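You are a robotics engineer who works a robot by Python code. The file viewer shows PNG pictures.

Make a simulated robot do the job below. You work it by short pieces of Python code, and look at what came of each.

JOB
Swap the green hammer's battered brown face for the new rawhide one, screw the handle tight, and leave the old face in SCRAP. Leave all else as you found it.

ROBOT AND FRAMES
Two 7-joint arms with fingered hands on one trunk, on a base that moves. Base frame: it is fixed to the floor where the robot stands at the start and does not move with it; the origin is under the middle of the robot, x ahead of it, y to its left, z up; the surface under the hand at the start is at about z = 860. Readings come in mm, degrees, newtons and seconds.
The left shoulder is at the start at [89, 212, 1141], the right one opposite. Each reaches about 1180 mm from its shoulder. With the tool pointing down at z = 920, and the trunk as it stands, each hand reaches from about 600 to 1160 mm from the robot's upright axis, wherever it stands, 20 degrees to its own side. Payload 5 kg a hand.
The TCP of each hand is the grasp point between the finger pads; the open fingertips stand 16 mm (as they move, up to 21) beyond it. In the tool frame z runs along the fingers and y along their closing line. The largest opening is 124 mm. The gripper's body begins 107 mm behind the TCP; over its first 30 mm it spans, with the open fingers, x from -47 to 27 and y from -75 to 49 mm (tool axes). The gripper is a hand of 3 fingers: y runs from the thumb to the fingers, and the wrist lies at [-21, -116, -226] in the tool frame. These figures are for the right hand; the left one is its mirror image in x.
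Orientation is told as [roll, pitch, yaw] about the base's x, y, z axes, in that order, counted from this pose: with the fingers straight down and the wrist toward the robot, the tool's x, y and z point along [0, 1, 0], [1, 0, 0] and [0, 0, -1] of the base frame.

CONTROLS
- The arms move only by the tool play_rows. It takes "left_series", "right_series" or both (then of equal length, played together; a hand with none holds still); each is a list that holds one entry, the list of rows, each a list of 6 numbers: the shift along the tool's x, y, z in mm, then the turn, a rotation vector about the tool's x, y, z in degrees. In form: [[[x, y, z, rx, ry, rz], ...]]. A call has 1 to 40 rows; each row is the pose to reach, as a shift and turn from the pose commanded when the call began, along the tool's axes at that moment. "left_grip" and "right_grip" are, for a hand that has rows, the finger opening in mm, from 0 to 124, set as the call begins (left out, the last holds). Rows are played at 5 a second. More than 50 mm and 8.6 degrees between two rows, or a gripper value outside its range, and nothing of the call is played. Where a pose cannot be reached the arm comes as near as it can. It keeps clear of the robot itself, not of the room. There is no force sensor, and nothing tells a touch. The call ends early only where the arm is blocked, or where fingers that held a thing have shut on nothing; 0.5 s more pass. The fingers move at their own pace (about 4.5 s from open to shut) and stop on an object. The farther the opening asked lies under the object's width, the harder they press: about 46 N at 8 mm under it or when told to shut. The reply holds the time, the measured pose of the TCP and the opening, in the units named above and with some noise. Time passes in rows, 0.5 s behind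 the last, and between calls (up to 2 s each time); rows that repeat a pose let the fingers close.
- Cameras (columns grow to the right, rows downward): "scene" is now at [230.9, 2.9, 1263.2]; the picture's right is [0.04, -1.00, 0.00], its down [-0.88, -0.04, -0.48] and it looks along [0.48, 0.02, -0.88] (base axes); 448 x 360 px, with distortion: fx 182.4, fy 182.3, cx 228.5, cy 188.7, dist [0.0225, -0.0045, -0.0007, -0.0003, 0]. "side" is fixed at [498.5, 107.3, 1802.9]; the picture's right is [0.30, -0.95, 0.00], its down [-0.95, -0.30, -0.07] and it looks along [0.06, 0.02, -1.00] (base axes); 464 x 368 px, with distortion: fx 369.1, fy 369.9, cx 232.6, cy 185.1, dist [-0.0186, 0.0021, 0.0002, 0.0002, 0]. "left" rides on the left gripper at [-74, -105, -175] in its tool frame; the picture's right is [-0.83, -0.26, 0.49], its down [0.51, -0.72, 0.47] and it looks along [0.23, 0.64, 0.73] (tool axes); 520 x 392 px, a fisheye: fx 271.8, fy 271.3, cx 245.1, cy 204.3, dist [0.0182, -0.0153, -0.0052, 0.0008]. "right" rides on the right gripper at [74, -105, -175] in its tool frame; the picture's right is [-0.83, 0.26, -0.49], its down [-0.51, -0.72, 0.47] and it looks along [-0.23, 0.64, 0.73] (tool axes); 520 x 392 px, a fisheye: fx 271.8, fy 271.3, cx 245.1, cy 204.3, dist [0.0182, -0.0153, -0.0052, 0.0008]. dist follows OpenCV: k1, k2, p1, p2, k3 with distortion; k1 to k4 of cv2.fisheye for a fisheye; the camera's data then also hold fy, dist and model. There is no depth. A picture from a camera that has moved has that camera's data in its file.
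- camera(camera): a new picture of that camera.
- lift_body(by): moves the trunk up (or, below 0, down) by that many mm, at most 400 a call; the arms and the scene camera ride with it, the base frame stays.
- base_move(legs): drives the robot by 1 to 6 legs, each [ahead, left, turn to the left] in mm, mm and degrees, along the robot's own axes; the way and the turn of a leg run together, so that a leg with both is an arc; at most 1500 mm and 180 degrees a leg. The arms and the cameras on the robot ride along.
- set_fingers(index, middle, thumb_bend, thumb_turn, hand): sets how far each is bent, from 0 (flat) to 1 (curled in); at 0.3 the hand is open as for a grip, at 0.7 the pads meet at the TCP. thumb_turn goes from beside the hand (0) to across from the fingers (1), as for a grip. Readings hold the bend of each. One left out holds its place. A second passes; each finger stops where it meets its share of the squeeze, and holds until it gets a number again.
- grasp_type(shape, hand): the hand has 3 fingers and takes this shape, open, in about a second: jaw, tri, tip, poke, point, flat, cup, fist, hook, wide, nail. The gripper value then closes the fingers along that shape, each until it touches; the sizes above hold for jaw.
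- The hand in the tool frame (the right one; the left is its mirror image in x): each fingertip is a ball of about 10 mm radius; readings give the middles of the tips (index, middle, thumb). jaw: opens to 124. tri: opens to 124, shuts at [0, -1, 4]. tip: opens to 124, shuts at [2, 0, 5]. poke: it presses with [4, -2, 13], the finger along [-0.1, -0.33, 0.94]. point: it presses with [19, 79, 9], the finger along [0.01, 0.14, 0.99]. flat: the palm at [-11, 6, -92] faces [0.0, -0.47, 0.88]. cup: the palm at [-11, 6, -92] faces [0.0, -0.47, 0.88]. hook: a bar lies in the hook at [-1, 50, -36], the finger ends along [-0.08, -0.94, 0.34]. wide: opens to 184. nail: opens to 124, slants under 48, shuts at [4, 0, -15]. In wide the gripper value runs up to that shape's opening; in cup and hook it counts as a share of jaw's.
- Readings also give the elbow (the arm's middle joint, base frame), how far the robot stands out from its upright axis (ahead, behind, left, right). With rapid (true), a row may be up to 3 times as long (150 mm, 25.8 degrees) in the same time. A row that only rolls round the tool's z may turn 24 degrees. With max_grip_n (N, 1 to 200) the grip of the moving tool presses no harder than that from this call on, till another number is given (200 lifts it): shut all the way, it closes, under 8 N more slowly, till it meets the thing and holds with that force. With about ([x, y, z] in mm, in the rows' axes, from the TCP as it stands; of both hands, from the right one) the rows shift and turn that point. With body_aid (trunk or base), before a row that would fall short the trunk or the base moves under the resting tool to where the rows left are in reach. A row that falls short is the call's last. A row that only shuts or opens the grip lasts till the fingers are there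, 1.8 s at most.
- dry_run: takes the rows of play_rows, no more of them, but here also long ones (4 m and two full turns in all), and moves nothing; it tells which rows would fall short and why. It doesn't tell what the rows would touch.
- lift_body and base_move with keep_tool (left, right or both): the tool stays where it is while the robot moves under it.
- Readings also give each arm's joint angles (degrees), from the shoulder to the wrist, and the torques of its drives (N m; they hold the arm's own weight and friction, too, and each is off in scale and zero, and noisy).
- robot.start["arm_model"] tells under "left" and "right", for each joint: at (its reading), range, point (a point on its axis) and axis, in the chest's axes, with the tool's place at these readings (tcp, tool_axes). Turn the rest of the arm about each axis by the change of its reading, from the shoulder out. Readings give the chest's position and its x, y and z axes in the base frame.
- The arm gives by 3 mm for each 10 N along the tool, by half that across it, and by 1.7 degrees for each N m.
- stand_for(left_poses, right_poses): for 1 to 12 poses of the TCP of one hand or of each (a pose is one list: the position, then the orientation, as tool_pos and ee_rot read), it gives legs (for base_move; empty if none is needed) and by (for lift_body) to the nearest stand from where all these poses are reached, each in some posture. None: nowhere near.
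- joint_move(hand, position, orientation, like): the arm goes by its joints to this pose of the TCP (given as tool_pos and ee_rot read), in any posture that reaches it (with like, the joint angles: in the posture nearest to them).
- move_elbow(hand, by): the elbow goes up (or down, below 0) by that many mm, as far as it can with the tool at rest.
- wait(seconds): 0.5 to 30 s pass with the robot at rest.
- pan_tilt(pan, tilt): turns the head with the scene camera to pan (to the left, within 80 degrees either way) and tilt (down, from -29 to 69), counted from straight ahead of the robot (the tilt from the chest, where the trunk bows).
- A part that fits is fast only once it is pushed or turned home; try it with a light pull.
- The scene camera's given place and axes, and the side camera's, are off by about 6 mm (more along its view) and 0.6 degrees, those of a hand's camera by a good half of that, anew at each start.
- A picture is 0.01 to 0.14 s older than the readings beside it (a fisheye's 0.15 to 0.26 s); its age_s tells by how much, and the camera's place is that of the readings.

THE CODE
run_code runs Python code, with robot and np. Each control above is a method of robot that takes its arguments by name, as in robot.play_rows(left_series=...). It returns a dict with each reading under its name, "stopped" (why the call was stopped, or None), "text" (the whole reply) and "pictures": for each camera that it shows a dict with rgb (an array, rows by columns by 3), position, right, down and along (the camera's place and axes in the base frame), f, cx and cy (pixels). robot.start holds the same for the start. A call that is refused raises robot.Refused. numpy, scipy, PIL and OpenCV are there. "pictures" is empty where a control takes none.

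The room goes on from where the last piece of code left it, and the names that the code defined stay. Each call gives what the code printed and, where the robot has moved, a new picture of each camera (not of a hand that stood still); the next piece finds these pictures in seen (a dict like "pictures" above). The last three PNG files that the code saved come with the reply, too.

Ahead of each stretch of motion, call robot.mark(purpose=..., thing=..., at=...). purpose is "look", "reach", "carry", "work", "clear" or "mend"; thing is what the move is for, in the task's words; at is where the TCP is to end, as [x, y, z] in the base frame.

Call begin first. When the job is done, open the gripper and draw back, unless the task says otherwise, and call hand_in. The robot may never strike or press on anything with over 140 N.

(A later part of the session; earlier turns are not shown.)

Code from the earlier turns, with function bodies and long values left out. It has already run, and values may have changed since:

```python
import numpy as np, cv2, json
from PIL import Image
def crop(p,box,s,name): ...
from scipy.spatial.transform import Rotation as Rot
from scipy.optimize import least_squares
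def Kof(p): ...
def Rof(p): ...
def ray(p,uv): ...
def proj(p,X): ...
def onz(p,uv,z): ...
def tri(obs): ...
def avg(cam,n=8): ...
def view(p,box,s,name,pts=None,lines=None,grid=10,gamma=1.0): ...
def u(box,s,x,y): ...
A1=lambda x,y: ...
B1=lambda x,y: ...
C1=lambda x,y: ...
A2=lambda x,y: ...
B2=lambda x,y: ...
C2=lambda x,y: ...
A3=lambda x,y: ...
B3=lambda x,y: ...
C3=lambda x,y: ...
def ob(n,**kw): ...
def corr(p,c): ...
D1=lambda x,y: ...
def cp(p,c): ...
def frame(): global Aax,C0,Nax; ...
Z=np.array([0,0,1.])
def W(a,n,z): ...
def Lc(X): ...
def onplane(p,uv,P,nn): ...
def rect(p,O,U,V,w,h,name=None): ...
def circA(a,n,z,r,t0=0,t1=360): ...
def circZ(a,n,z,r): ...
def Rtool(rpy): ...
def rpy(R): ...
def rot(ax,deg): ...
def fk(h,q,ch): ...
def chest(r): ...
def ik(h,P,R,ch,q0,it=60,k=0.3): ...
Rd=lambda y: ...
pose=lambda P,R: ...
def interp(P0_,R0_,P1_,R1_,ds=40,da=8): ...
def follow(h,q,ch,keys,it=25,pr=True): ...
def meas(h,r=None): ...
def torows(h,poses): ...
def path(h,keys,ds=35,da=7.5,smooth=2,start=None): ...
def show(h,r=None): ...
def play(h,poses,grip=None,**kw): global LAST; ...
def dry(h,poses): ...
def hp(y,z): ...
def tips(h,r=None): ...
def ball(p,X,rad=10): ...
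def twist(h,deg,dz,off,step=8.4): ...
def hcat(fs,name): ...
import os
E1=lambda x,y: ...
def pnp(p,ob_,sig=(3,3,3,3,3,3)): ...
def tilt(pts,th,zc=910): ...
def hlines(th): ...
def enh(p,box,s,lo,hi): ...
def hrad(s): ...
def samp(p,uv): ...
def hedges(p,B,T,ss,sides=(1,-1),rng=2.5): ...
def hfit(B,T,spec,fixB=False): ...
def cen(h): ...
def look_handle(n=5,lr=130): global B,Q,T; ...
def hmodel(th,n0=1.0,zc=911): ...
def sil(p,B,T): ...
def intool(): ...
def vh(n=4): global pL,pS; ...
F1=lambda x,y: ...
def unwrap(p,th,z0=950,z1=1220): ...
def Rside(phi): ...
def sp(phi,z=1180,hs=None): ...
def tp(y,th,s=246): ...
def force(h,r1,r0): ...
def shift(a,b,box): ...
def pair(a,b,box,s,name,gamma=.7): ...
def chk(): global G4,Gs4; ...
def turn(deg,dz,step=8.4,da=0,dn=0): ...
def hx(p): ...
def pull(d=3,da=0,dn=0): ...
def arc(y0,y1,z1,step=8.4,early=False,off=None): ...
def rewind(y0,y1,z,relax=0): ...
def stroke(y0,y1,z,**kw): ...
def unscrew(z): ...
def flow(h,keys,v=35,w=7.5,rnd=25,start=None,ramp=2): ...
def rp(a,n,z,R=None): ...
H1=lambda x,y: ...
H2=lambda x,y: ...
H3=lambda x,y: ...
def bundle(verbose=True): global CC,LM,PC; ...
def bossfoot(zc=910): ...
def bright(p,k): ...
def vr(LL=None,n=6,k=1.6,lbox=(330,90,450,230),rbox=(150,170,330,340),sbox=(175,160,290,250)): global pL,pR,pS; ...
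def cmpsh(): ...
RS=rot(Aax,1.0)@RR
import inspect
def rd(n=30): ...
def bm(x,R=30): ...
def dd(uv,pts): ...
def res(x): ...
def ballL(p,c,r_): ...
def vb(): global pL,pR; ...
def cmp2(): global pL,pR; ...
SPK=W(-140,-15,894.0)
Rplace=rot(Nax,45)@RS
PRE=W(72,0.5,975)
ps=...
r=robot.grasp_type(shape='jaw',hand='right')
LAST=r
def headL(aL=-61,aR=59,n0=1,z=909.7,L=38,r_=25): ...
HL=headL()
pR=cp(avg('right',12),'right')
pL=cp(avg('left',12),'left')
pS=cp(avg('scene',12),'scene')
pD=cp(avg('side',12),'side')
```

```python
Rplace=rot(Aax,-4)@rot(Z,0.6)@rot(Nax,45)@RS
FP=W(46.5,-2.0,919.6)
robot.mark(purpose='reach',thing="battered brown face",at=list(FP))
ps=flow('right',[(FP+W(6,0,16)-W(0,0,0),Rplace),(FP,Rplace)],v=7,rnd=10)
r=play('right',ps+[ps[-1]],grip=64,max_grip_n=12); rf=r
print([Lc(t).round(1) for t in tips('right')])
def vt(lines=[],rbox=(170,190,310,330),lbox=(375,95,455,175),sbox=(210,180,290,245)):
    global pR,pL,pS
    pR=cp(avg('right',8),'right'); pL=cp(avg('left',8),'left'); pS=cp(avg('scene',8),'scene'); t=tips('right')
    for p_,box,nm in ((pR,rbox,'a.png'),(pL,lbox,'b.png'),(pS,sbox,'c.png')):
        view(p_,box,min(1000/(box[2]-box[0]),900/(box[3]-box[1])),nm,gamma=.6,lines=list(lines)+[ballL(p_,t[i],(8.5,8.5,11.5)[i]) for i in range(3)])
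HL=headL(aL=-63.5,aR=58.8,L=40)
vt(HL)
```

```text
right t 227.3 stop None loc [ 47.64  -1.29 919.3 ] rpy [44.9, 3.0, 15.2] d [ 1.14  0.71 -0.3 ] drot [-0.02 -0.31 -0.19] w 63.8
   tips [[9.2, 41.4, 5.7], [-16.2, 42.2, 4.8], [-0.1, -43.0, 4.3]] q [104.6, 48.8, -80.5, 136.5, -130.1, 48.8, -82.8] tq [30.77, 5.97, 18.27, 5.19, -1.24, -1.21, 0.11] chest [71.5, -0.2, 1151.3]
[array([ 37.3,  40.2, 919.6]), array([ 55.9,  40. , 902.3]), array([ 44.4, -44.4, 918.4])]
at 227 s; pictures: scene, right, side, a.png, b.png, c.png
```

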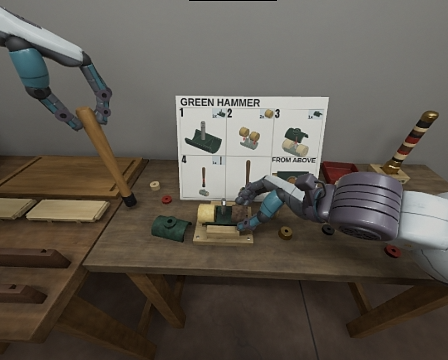

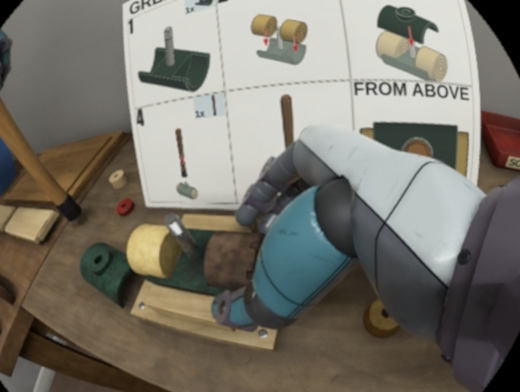

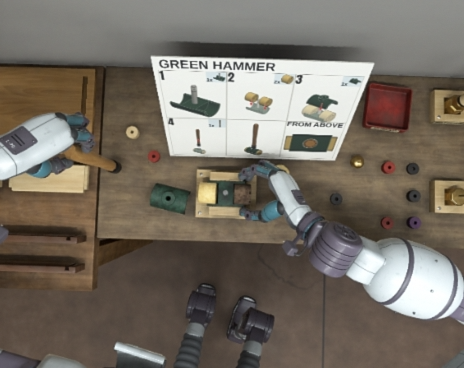

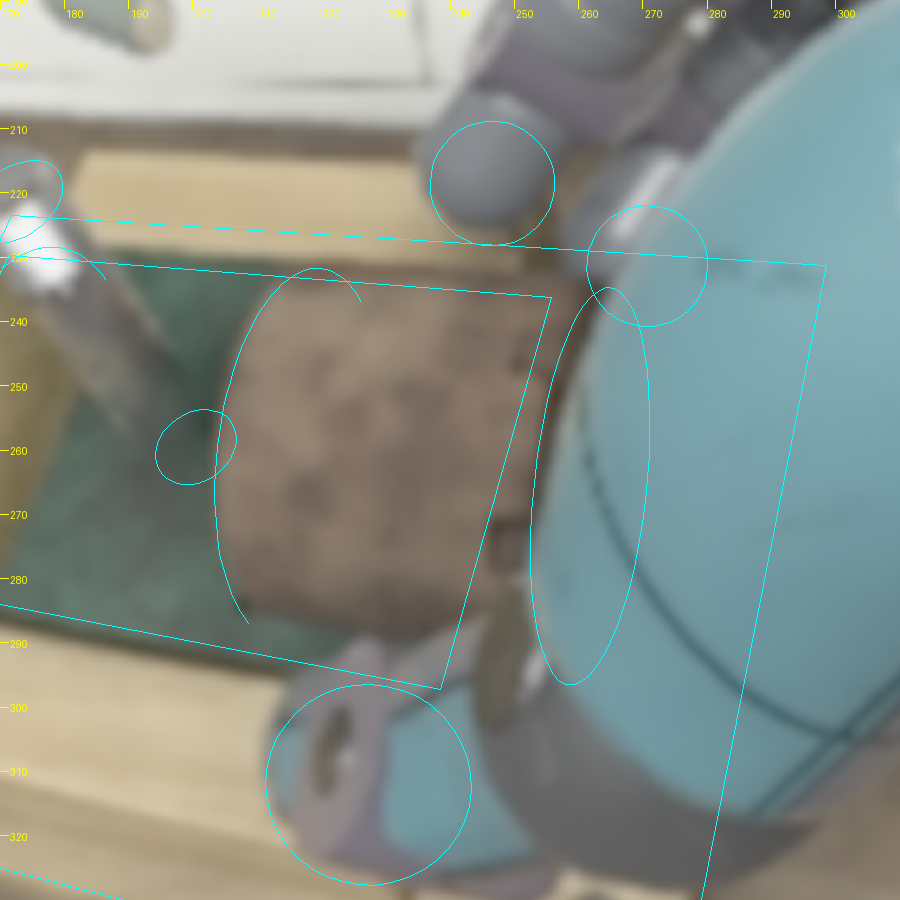

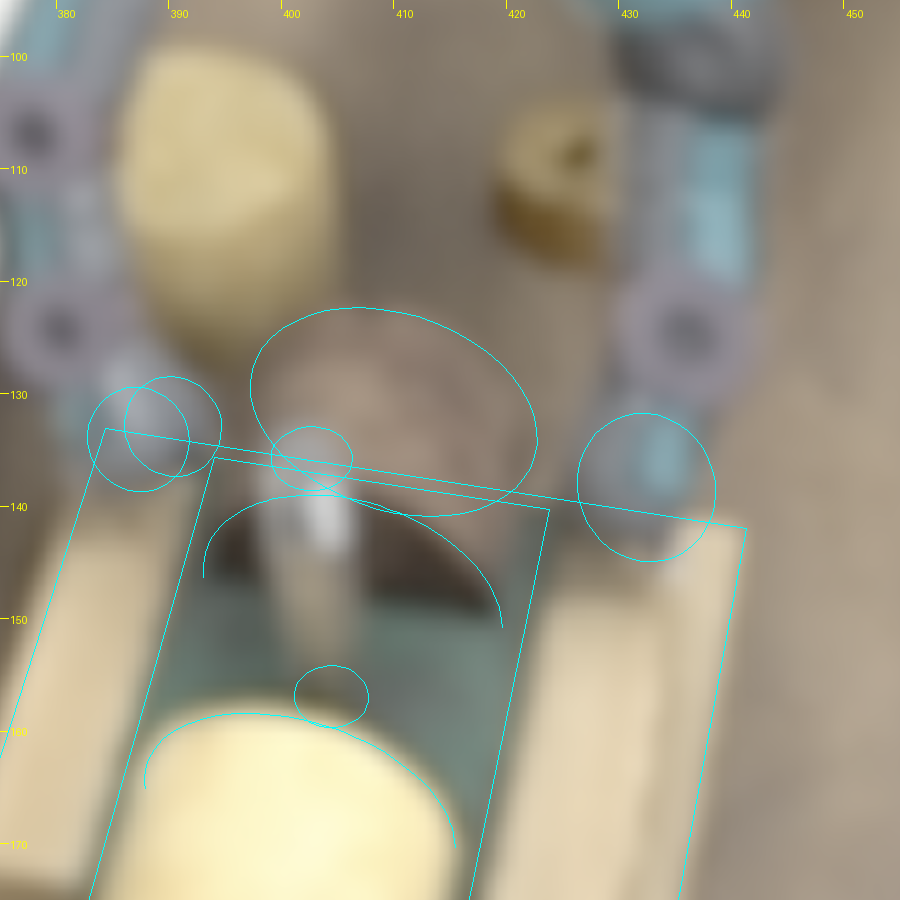

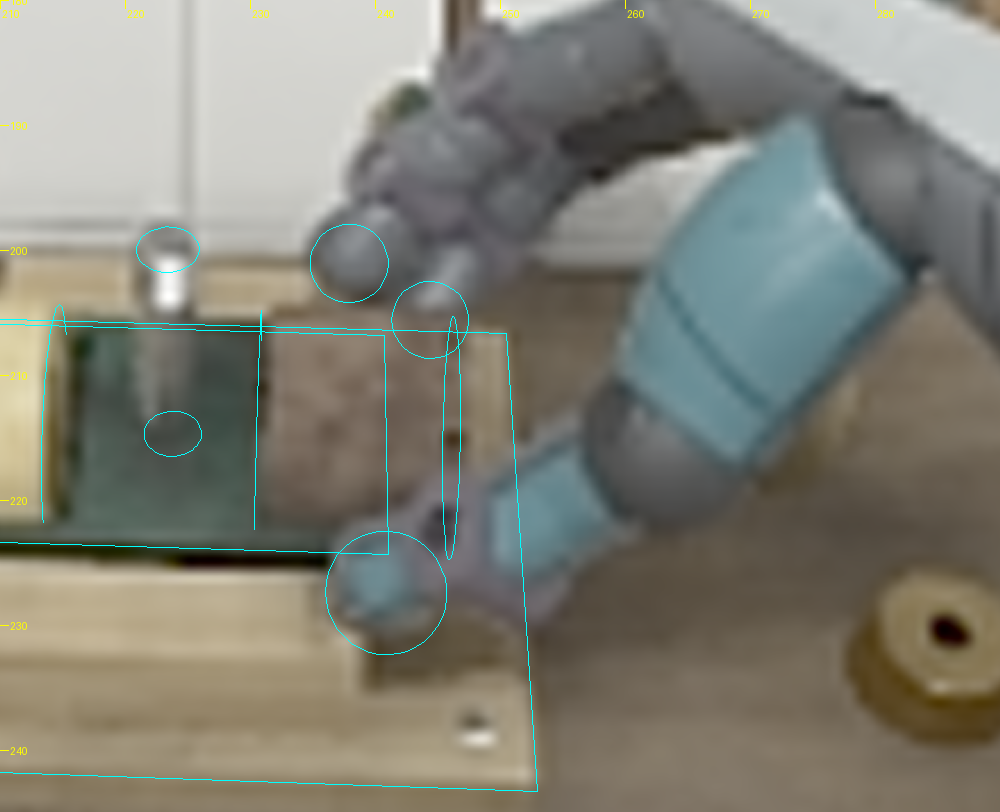

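```python
FP=W(46.0,-1.5,919.2)
r=play('right',[(FP,Rplace)]*7,grip=38,max_grip_n=12); rb=r
force('right',r,rf); print([Lc(t).round(1) for t in tips('right')]); vt(); Gold=(pR,pL,pS); rold=r
```

```text
right t 229.5 stop None loc [ 47.43  -0.92 919.5 ] rpy [44.9, 3.3, 15.5] d [1.43 0.58 0.3 ] drot [-0.09 -0.02  0.11] w 44.2
   tips [[7.3, 30.5, 4.6], [-15.8, 31.0, 4.3], [1.0, -32.9, 3.1]] q [104.8, 48.7, -80.5, 136.3, -129.6, 48.8, -83.1] tq [29.63, 4.78, 16.11, 3.36, -1.29, -0.89, -0.29] chest [71.2, -0.3, 1151.3]
dtq [-1.14 -1.19 -2.16 -1.83 -0.05  0.32 -0.4 ] F(a,n,z) by hand [-3.15  2.54 -5.7 ] Mz(tool) -0.34
[array([ 39. ,  29.6, 919.6]), array([ 55.6,  29.2, 903.5]), array([ 44.5, -33.8, 919.9])]
at 230 s; pictures: scene, right, side, a.png, b.png, c.png
```

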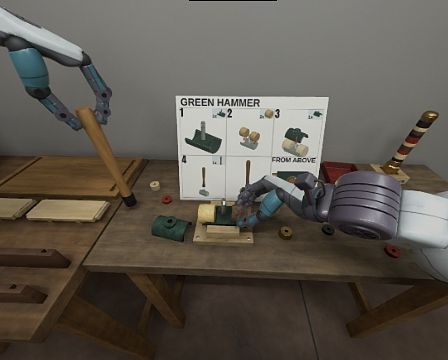

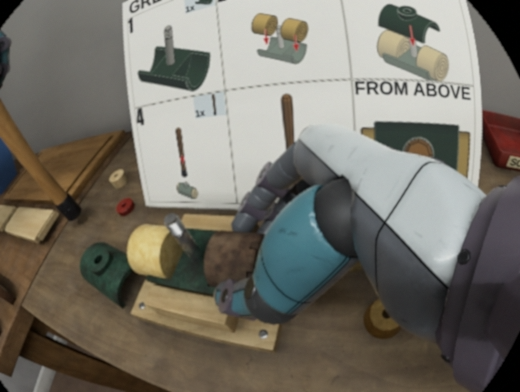

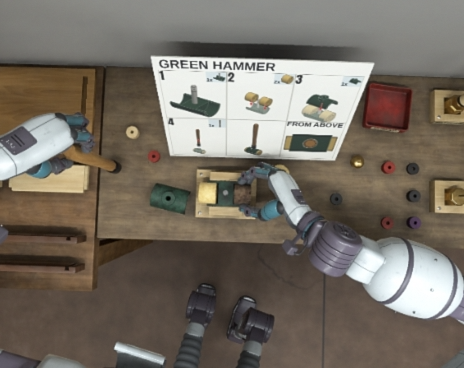

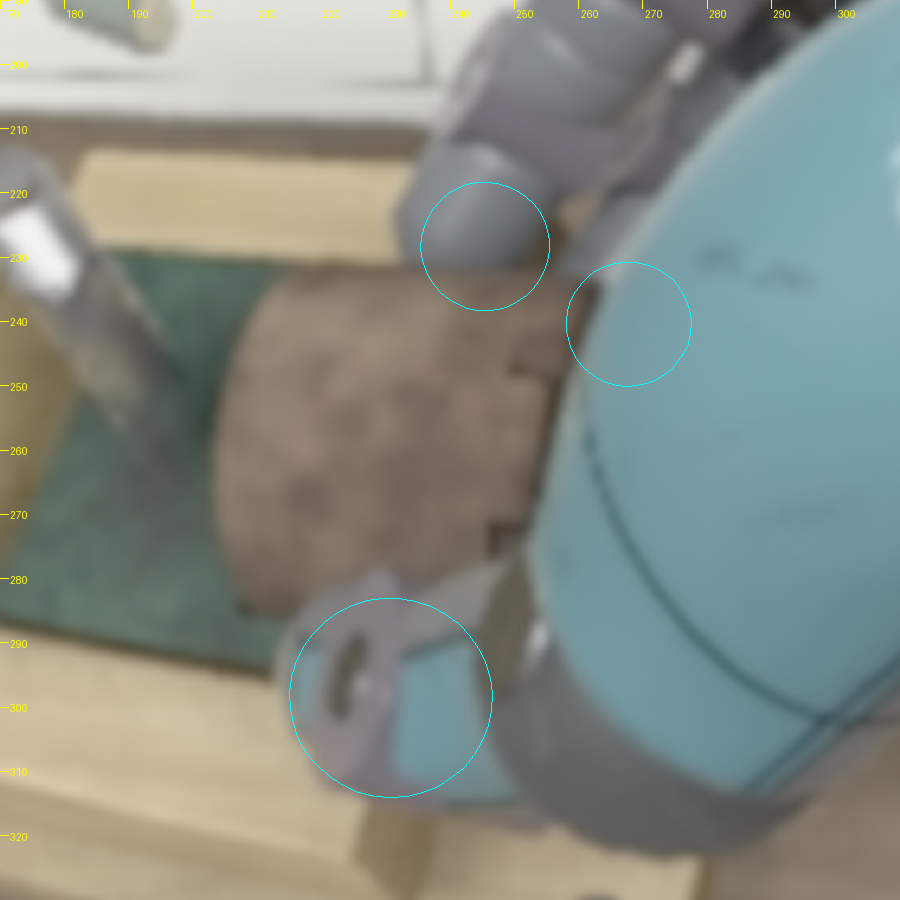

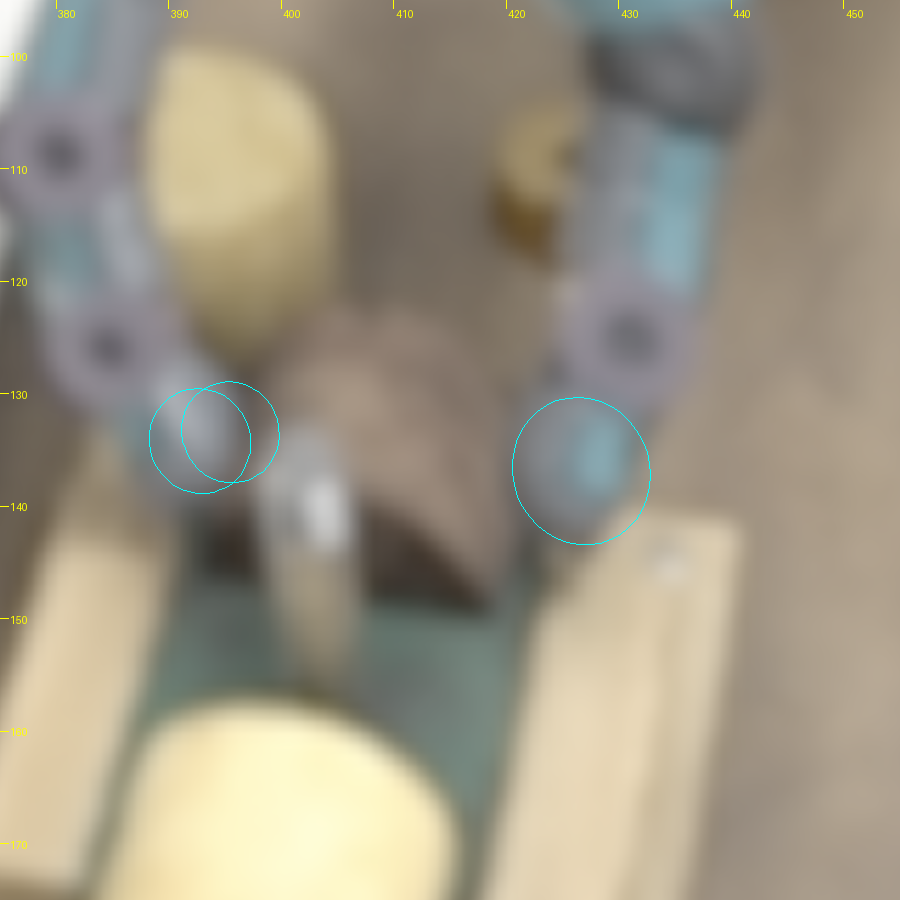

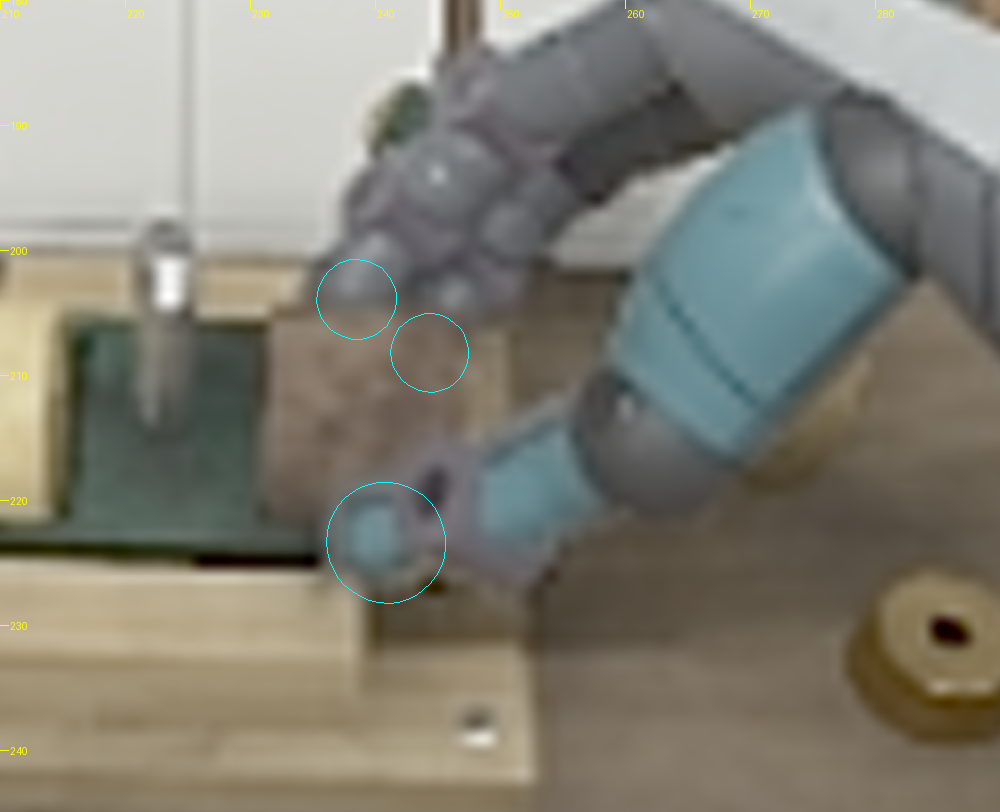

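```python
robot.mark(purpose='carry',thing="battered brown face",at=list(W(400,230,892)))
ps=flow('right',[(W(49,-1.5,952),Rplace)],v=6,rnd=0)
r=play('right',ps+[ps[-1]]); vt()
print(shift(Gold[0],pR,(208,240,250,280)))
pair(Gold[0],pR,(170,190,290,330),6,'a.png')
pD=cp(avg('side',12),'side')
TR=[W(354,289,892),W(463,278,892),W(447,171,892),W(339,177,892),W(354,289,892)]
view(pD,(320,55,464,200),7,'c.png',lines=[TR],gamma=.7)
```

```text
right t 231.7 stop None loc [ 49.41  -1.26 953.6 ] rpy [44.9, 3.1, 15.2] d [0.41 0.24 1.6 ] drot [-0.04 -0.21 -0.19] w 43.3
   tips [[7.3, 30.5, 4.6], [-14.8, 32.5, 3.2], [0.5, -33.6, 2.3]] q [107.5, 49.0, -78.5, 136.9, -125.2, 50.3, -83.6] tq [31.33, 5.1, 16.87, 4.36, -1.18, -1.39, 0.11] chest [71.6, -0.2, 1151.3]
[1.98 1.05]
at 232 s; pictures: scene, right, side, b.png, a.png, c.png
```

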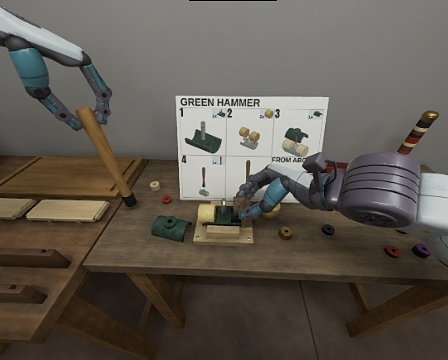

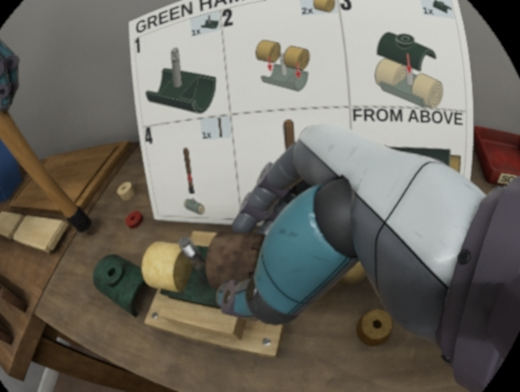

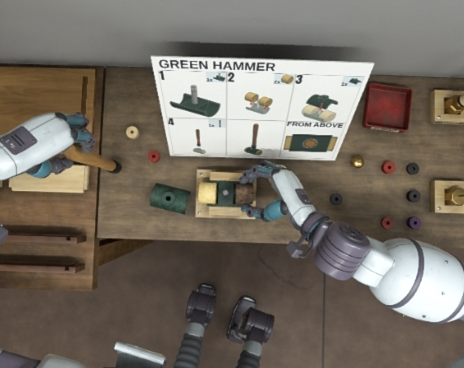

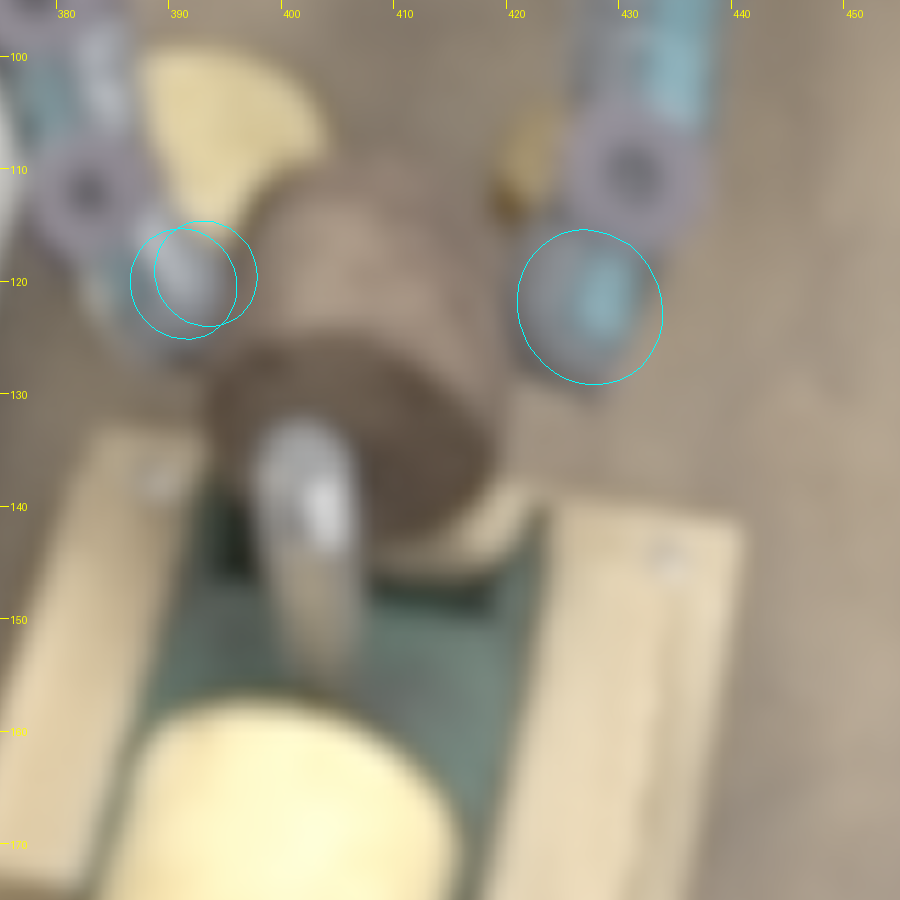

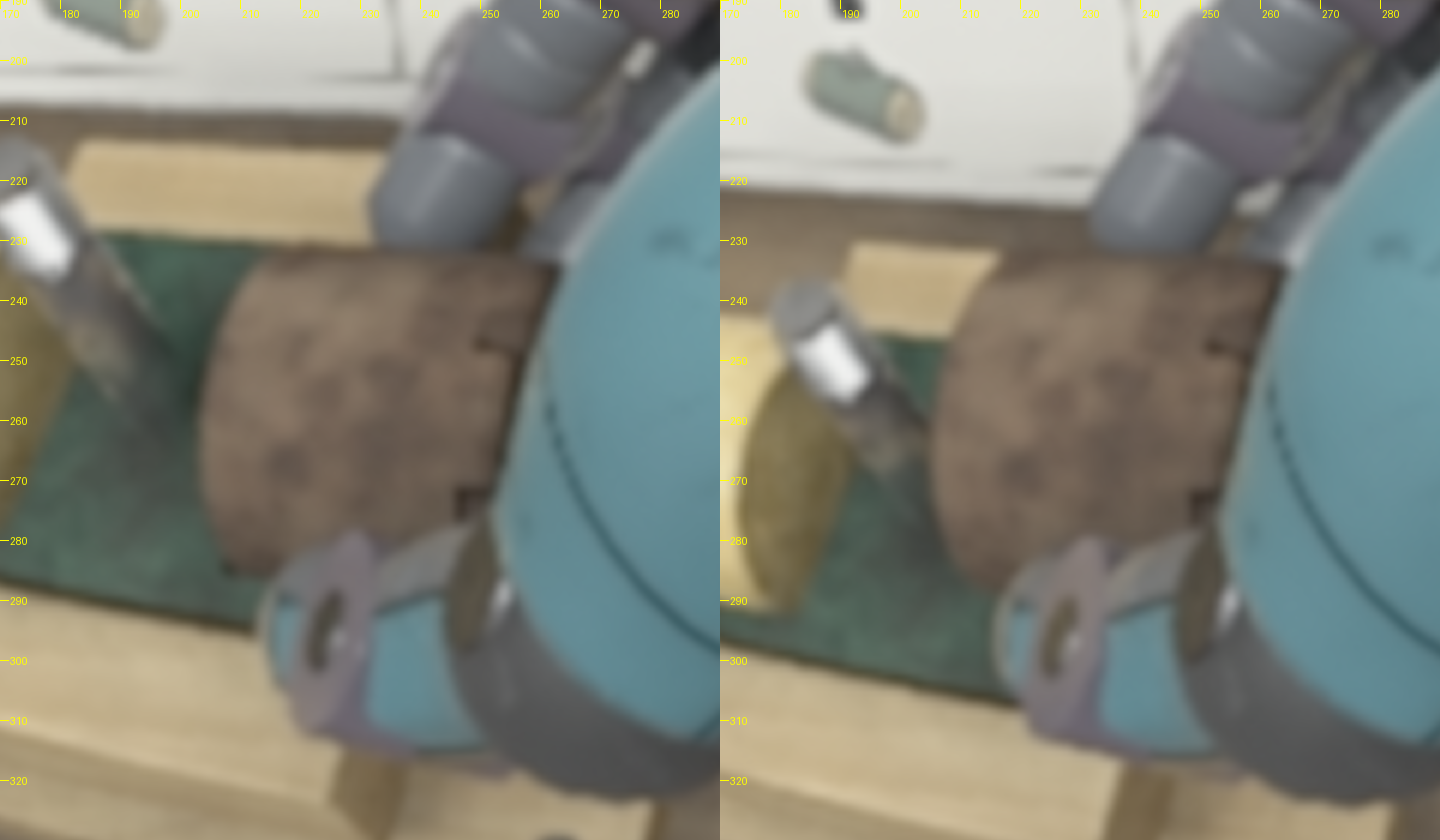

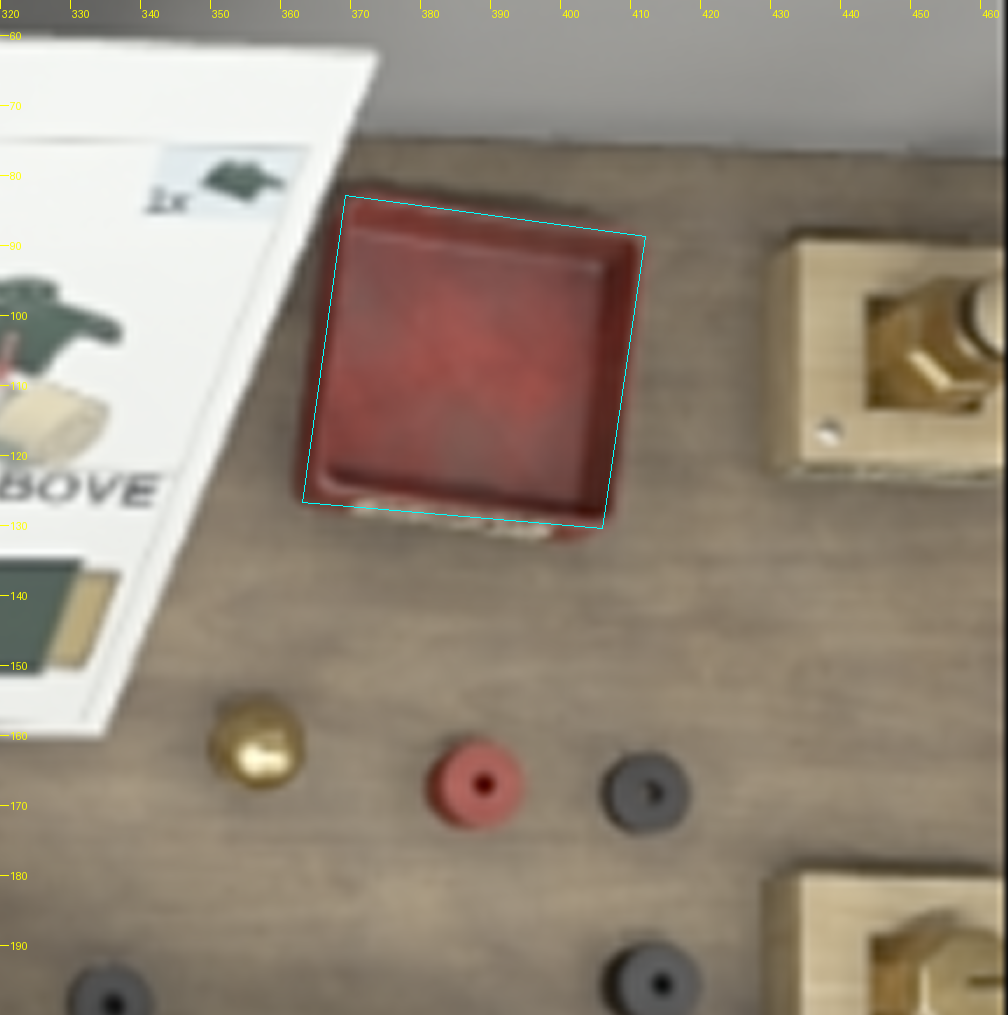

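```python
Gold2=pR
Ft=Rplace.T@(W(20.0,1,909.3)-W(47.0,-1.0,919.6)); print(Ft)
def Rup(y): return rot(Z,y)@rot(Nax,-90)@Rplace
Rsc=Rup(43); Psc=W(402,229,865)-Rsc@Ft; print(Lc(Psc))
def slerp(A,B,t): return Rot.from_rotvec(Rot.from_matrix(B@A.T).as_rotvec()*t).as_matrix()@A
ps=flow('right',[(W(85,0,995),slerp(Rplace,Rsc,.08)),(W(345,60,1000),slerp(Rplace,Rsc,.72)),(Psc+W(-3,-20,85)-W(0,0,0),Rsc),(Psc+Z*50,Rsc)],v=30,w=7.5,rnd=30,ramp=3)
dry('right',ps+[(Psc,Rsc)])
def ikseq(h,poses,r=None):
    r=r or LAST; q=np.array(r[h+'_joint angles'],float); ch=chest(r); out=[]
    for P,R in poses:
        q0=q.copy()
        def f(x):
            p,Rr,pts,axs=fk(h,x,ch); return np.r_[p-P,300*Rot.from_matrix(Rr@R.T).as_rotvec(),0.05*(x-q0)]
        q=least_squares(f,q0).x; out.append((q,fk(h,q,ch)[2]))
    return out
for (q,pts),(P,R) in list(zip(ikseq('right',ps+[(Psc,Rsc)]),ps+[(Psc,Rsc)]))[::2]:
    e,w=Lc(pts[3]),Lc(pts[5]); t=np.linspace(0,1,30)[:,None]; seg=e+(w-e)*t
    d=np.sqrt((seg[:,0]-565)**2+(seg[:,1]-9)**2+np.maximum(0,seg[:,2]-1075)**2).min()
    print(Lc(P).round(0),'elbow',e.round(0),'wrist',w.round(0),'rod %.0f'%d,q.round(0))
```

```text
[11.9   2.54 26.29]
[395.83 220.51 892.  ]
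22 every row is in reach
right fingertips at the last pose, as now bent (base frame): [[861.0, -166.0, 883.0], [875.0, -174.0, 900.0], [829.0, -221.0, 890.0]]
[ 53.  -1. 957.] elbow [ 628. -289. 1060.] wrist [ 226. -109. 1110.] rod 246 [ 108.   49.  -78.  137. -124.   51.  -85.]
[ 76.  -0. 983.] elbow [ 637. -297. 1089.] wrist [ 240. -107. 1146.] rod 248 [ 113.   51.  -78.  137. -117.   52.  -91.]
[127.  10. 996.] elbow [ 649. -316. 1119.] wrist [ 267.  -99. 1178.] rod 253 [ 118.   54.  -78.  135. -111.   56. -105.]
[183.  23. 997.] elbow [ 658. -336. 1138.] wrist [ 293.  -91. 1196.] rod 254 [ 122.   57.  -80.  133. -109.   59. -120.]
[239.  36. 998.] elbow [ 665. -355. 1150.] wrist [ 316.  -87. 1207.] rod 254 [ 124.   59.  -81.  132. -110.   62. -134.]
[295.  48. 999.] elbow [ 671. -375. 1156.] wrist [ 340.  -87. 1210.] rod 251 [ 126.   62.  -83.  131. -113.   63. -146.]
[345.  68. 998.] elbow [ 675. -388. 1158.] wrist [ 359.  -81. 1204.] rod 240 [ 127.   63.  -85.  129. -118.   63. -158.]
[365. 119. 990.] elbow [ 666. -359. 1156.] wrist [ 357.  -43. 1187.] rod 212 [ 126.   60.  -87.  124. -126.   62. -165.]
[383. 173. 981.] elbow [ 655. -329. 1152.] wrist [ 355.   -2. 1164.] rod 183 [ 126.   56.  -90.  119. -133.   59. -171.]
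[394. 210. 960.] elbow [ 646. -308. 1142.] wrist [ 357.   28. 1134.] rod 158 [ 124.   53.  -91.  114. -138.   56. -174.]
[396. 221. 942.] elbow [ 642. -301. 1134.] wrist [ 359.   39. 1116.] rod 147 [ 123.   52.  -92.  112. -140.   55. -174.]
at 232 s; pictures: scene, side
```

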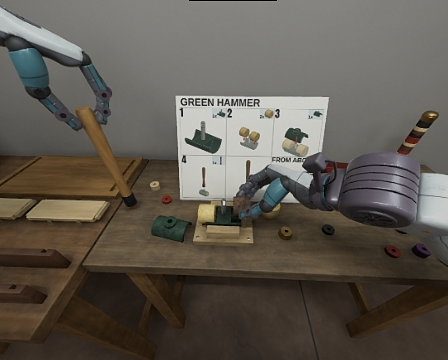

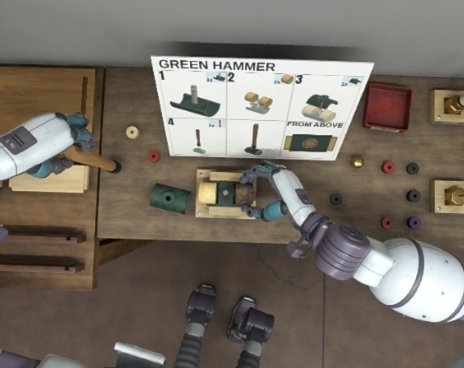

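```python
Rsc=Rup(47); Psc=W(405,235,865)-Rsc@Ft; print(Lc(Psc))
ps=flow('right',[(W(85,0,995),slerp(Rplace,Rsc,.08)),(W(385,50,1000),slerp(Rplace,Rsc,.7)),(W(408,205,985),slerp(Rplace,Rsc,.95)),(Psc+Z*48+Aax*4,Rsc)],v=30,w=7.5,rnd=30,ramp=3)
r=play('right',ps+[ps[-1]])
pR=cp(avg('right',8),'right'); pD=cp(avg('side',8),'side'); pS=cp(avg('scene',8),'scene')
BE=[W(276,95,860),W(276,247,1124),W(276,247,860),W(276,95,860)]
FL=[TR,BE,circZ(405,235,864,25),[W(356,285,864),W(459,275,864),W(444,175,864),W(343,181,864),W(356,285,864)]]
view(pR,(60,60,380,360),3.5,'a.png',lines=FL,gamma=.6)
view(pD,(310,55,464,260),5,'b.png',lines=FL,gamma=.7)
view(pS,(290,80,448,260),5,'c.png',lines=FL,gamma=.7)
```

```text
[399.44 226.1  892.  ]
right t 236.8 stop None loc [403.91 226.57 940.7 ] rpy [-45.0, 0.0, 58.9] d [0.47 0.46 0.7 ] drot [-0.1   0.05 -0.31] w 41.6
   tips [[7.3, 30.5, 4.6], [-14.8, 32.5, 3.2], [-0.6, -32.5, 4.3]] q [138.8, 51.4, -112.5, 111.0, -137.7, 43.2, -168.5] tq [38.3, -2.13, 20.68, -2.4, -1.47, -0.59, 0.32] chest [72.8, 0.5, 1150.6]
at 237 s; pictures: scene, right, side, a.png, b.png, c.png
```

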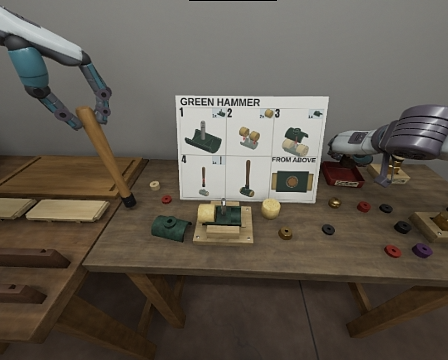

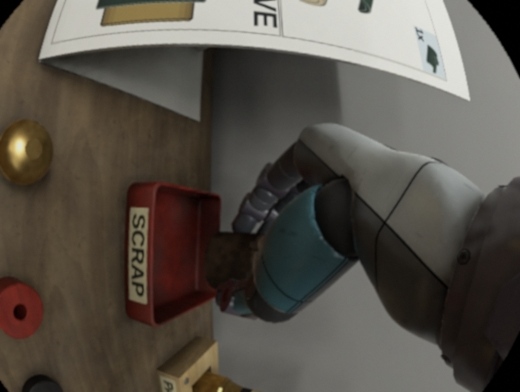

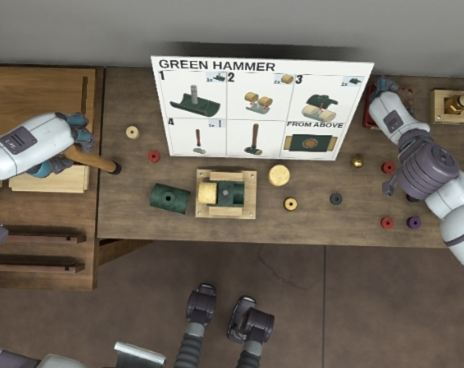

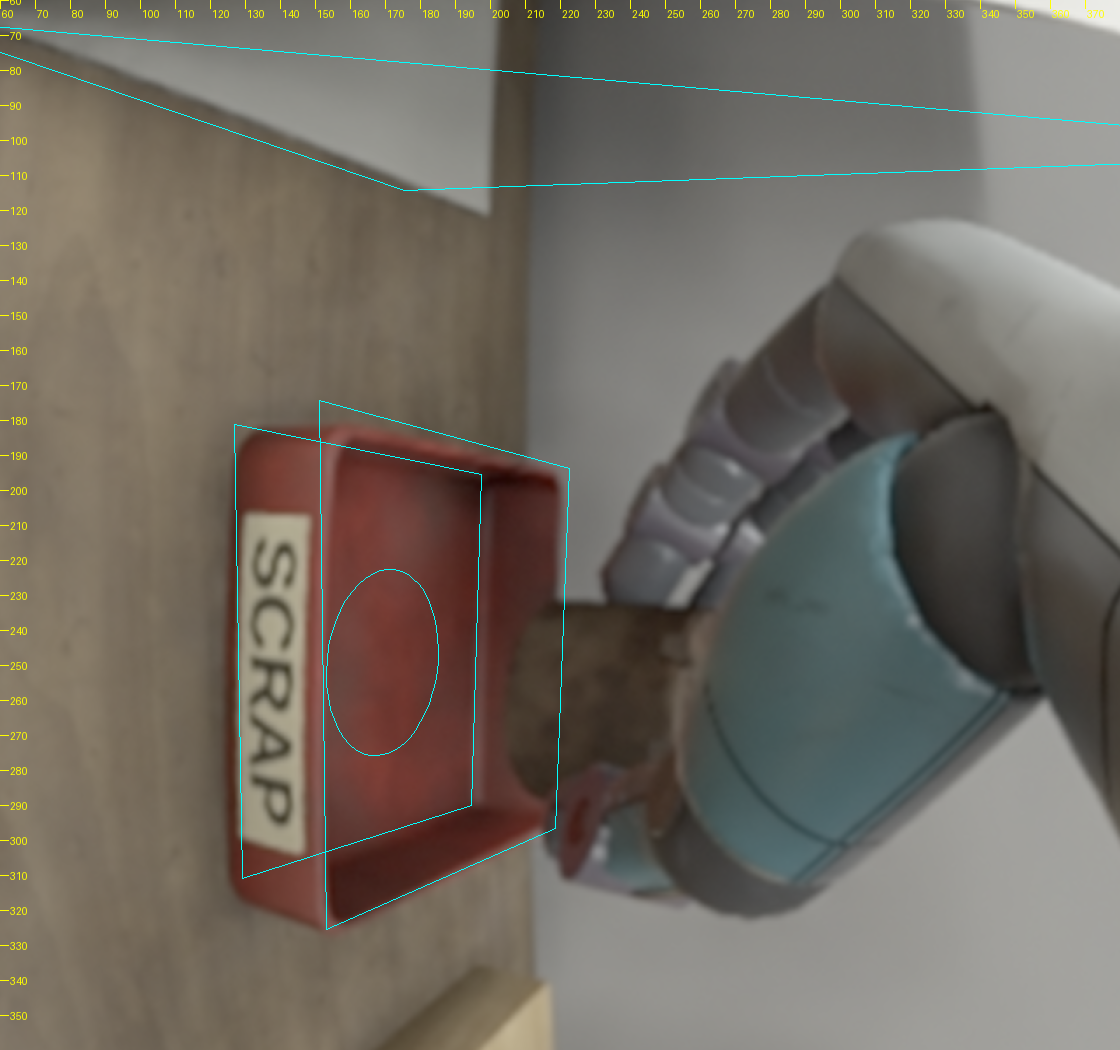

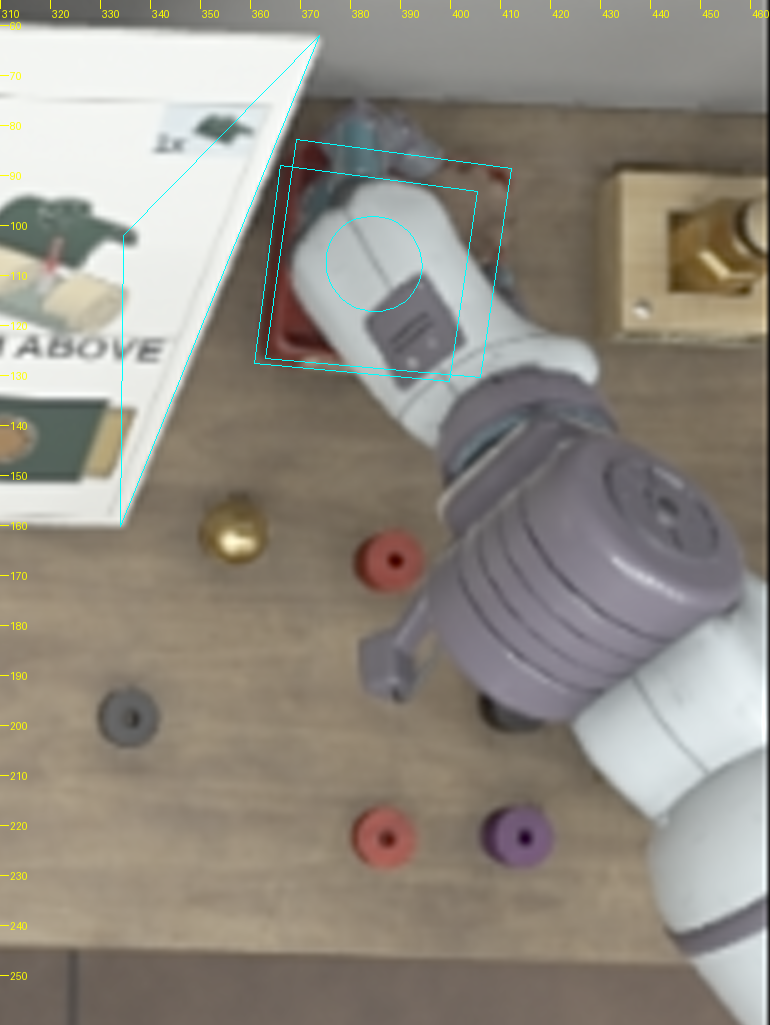

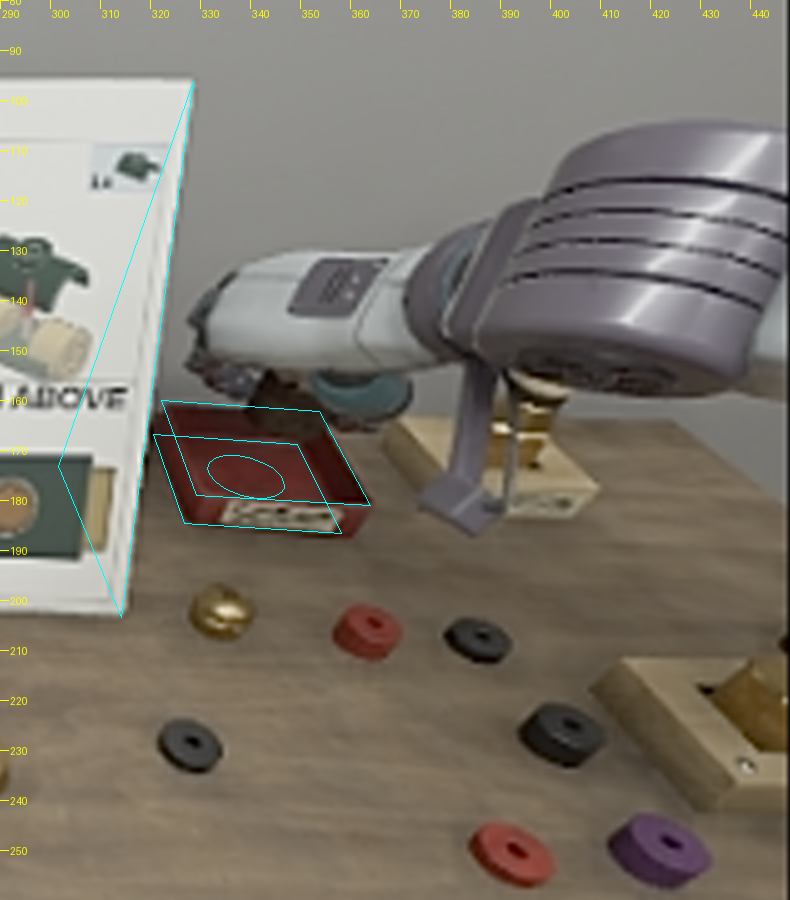

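```python
Psc=W(404,238,864.5)-Rsc@Ft
q,pts=ikseq('right',[(Psc,Rsc)])[0]; e,w=Lc(pts[3]),Lc(pts[5]); t=np.linspace(0,1,30)[:,None]; seg=e+(w-e)*t
d=np.sqrt((seg[:,0]-565)**2+(seg[:,1]-9)**2+np.maximum(0,seg[:,2]-1075)**2).min(); print(e,w,d)
if d>120:
    r0=LAST
    ps=flow('right',[(Psc,Rsc)],v=9,rnd=0,ramp=3)
    r=play('right',ps+[ps[-1]]); force('right',r,r0)
    pR0=pR; pR=cp(avg('right',8),'right'); pS=cp(avg('scene',8),'scene')
    view(pR,(120,120,340,360),4.5,'a.png',lines=FL,gamma=.5)
    view(pS,(290,110,400,220),8,'c.png',lines=FL,gamma=.6)
```

```text
[ 635.71 -292.29 1183.98] [ 374.27   45.38 1065.88] 132.09787845720484
right t 238.9 stop None loc [398.84 228.49 897.  ] rpy [-45.3, -0.7, 59.1] d [ 0.4  -0.61  5.5 ] drot [ 0.35 -0.56 -0.11] w 42.4
   tips [[7.7, 29.3, 4.9], [-15.2, 30.9, 3.7], [-0.6, -32.5, 4.3]] q [133.4, 50.9, -111.5, 110.3, -144.8, 42.1, -164.5] tq [33.57, -1.33, 16.9, 2.53, -0.34, -0.8, 0.27] chest [71.8, 0.2, 1149.9]
dtq [-4.73  0.8  -3.78  4.93  1.13 -0.21 -0.05] F(a,n,z) by hand [-2.57 -7.17 -2.55] Mz(tool) -0.42
at 239 s; pictures: scene, right, side, a.png, c.png
```

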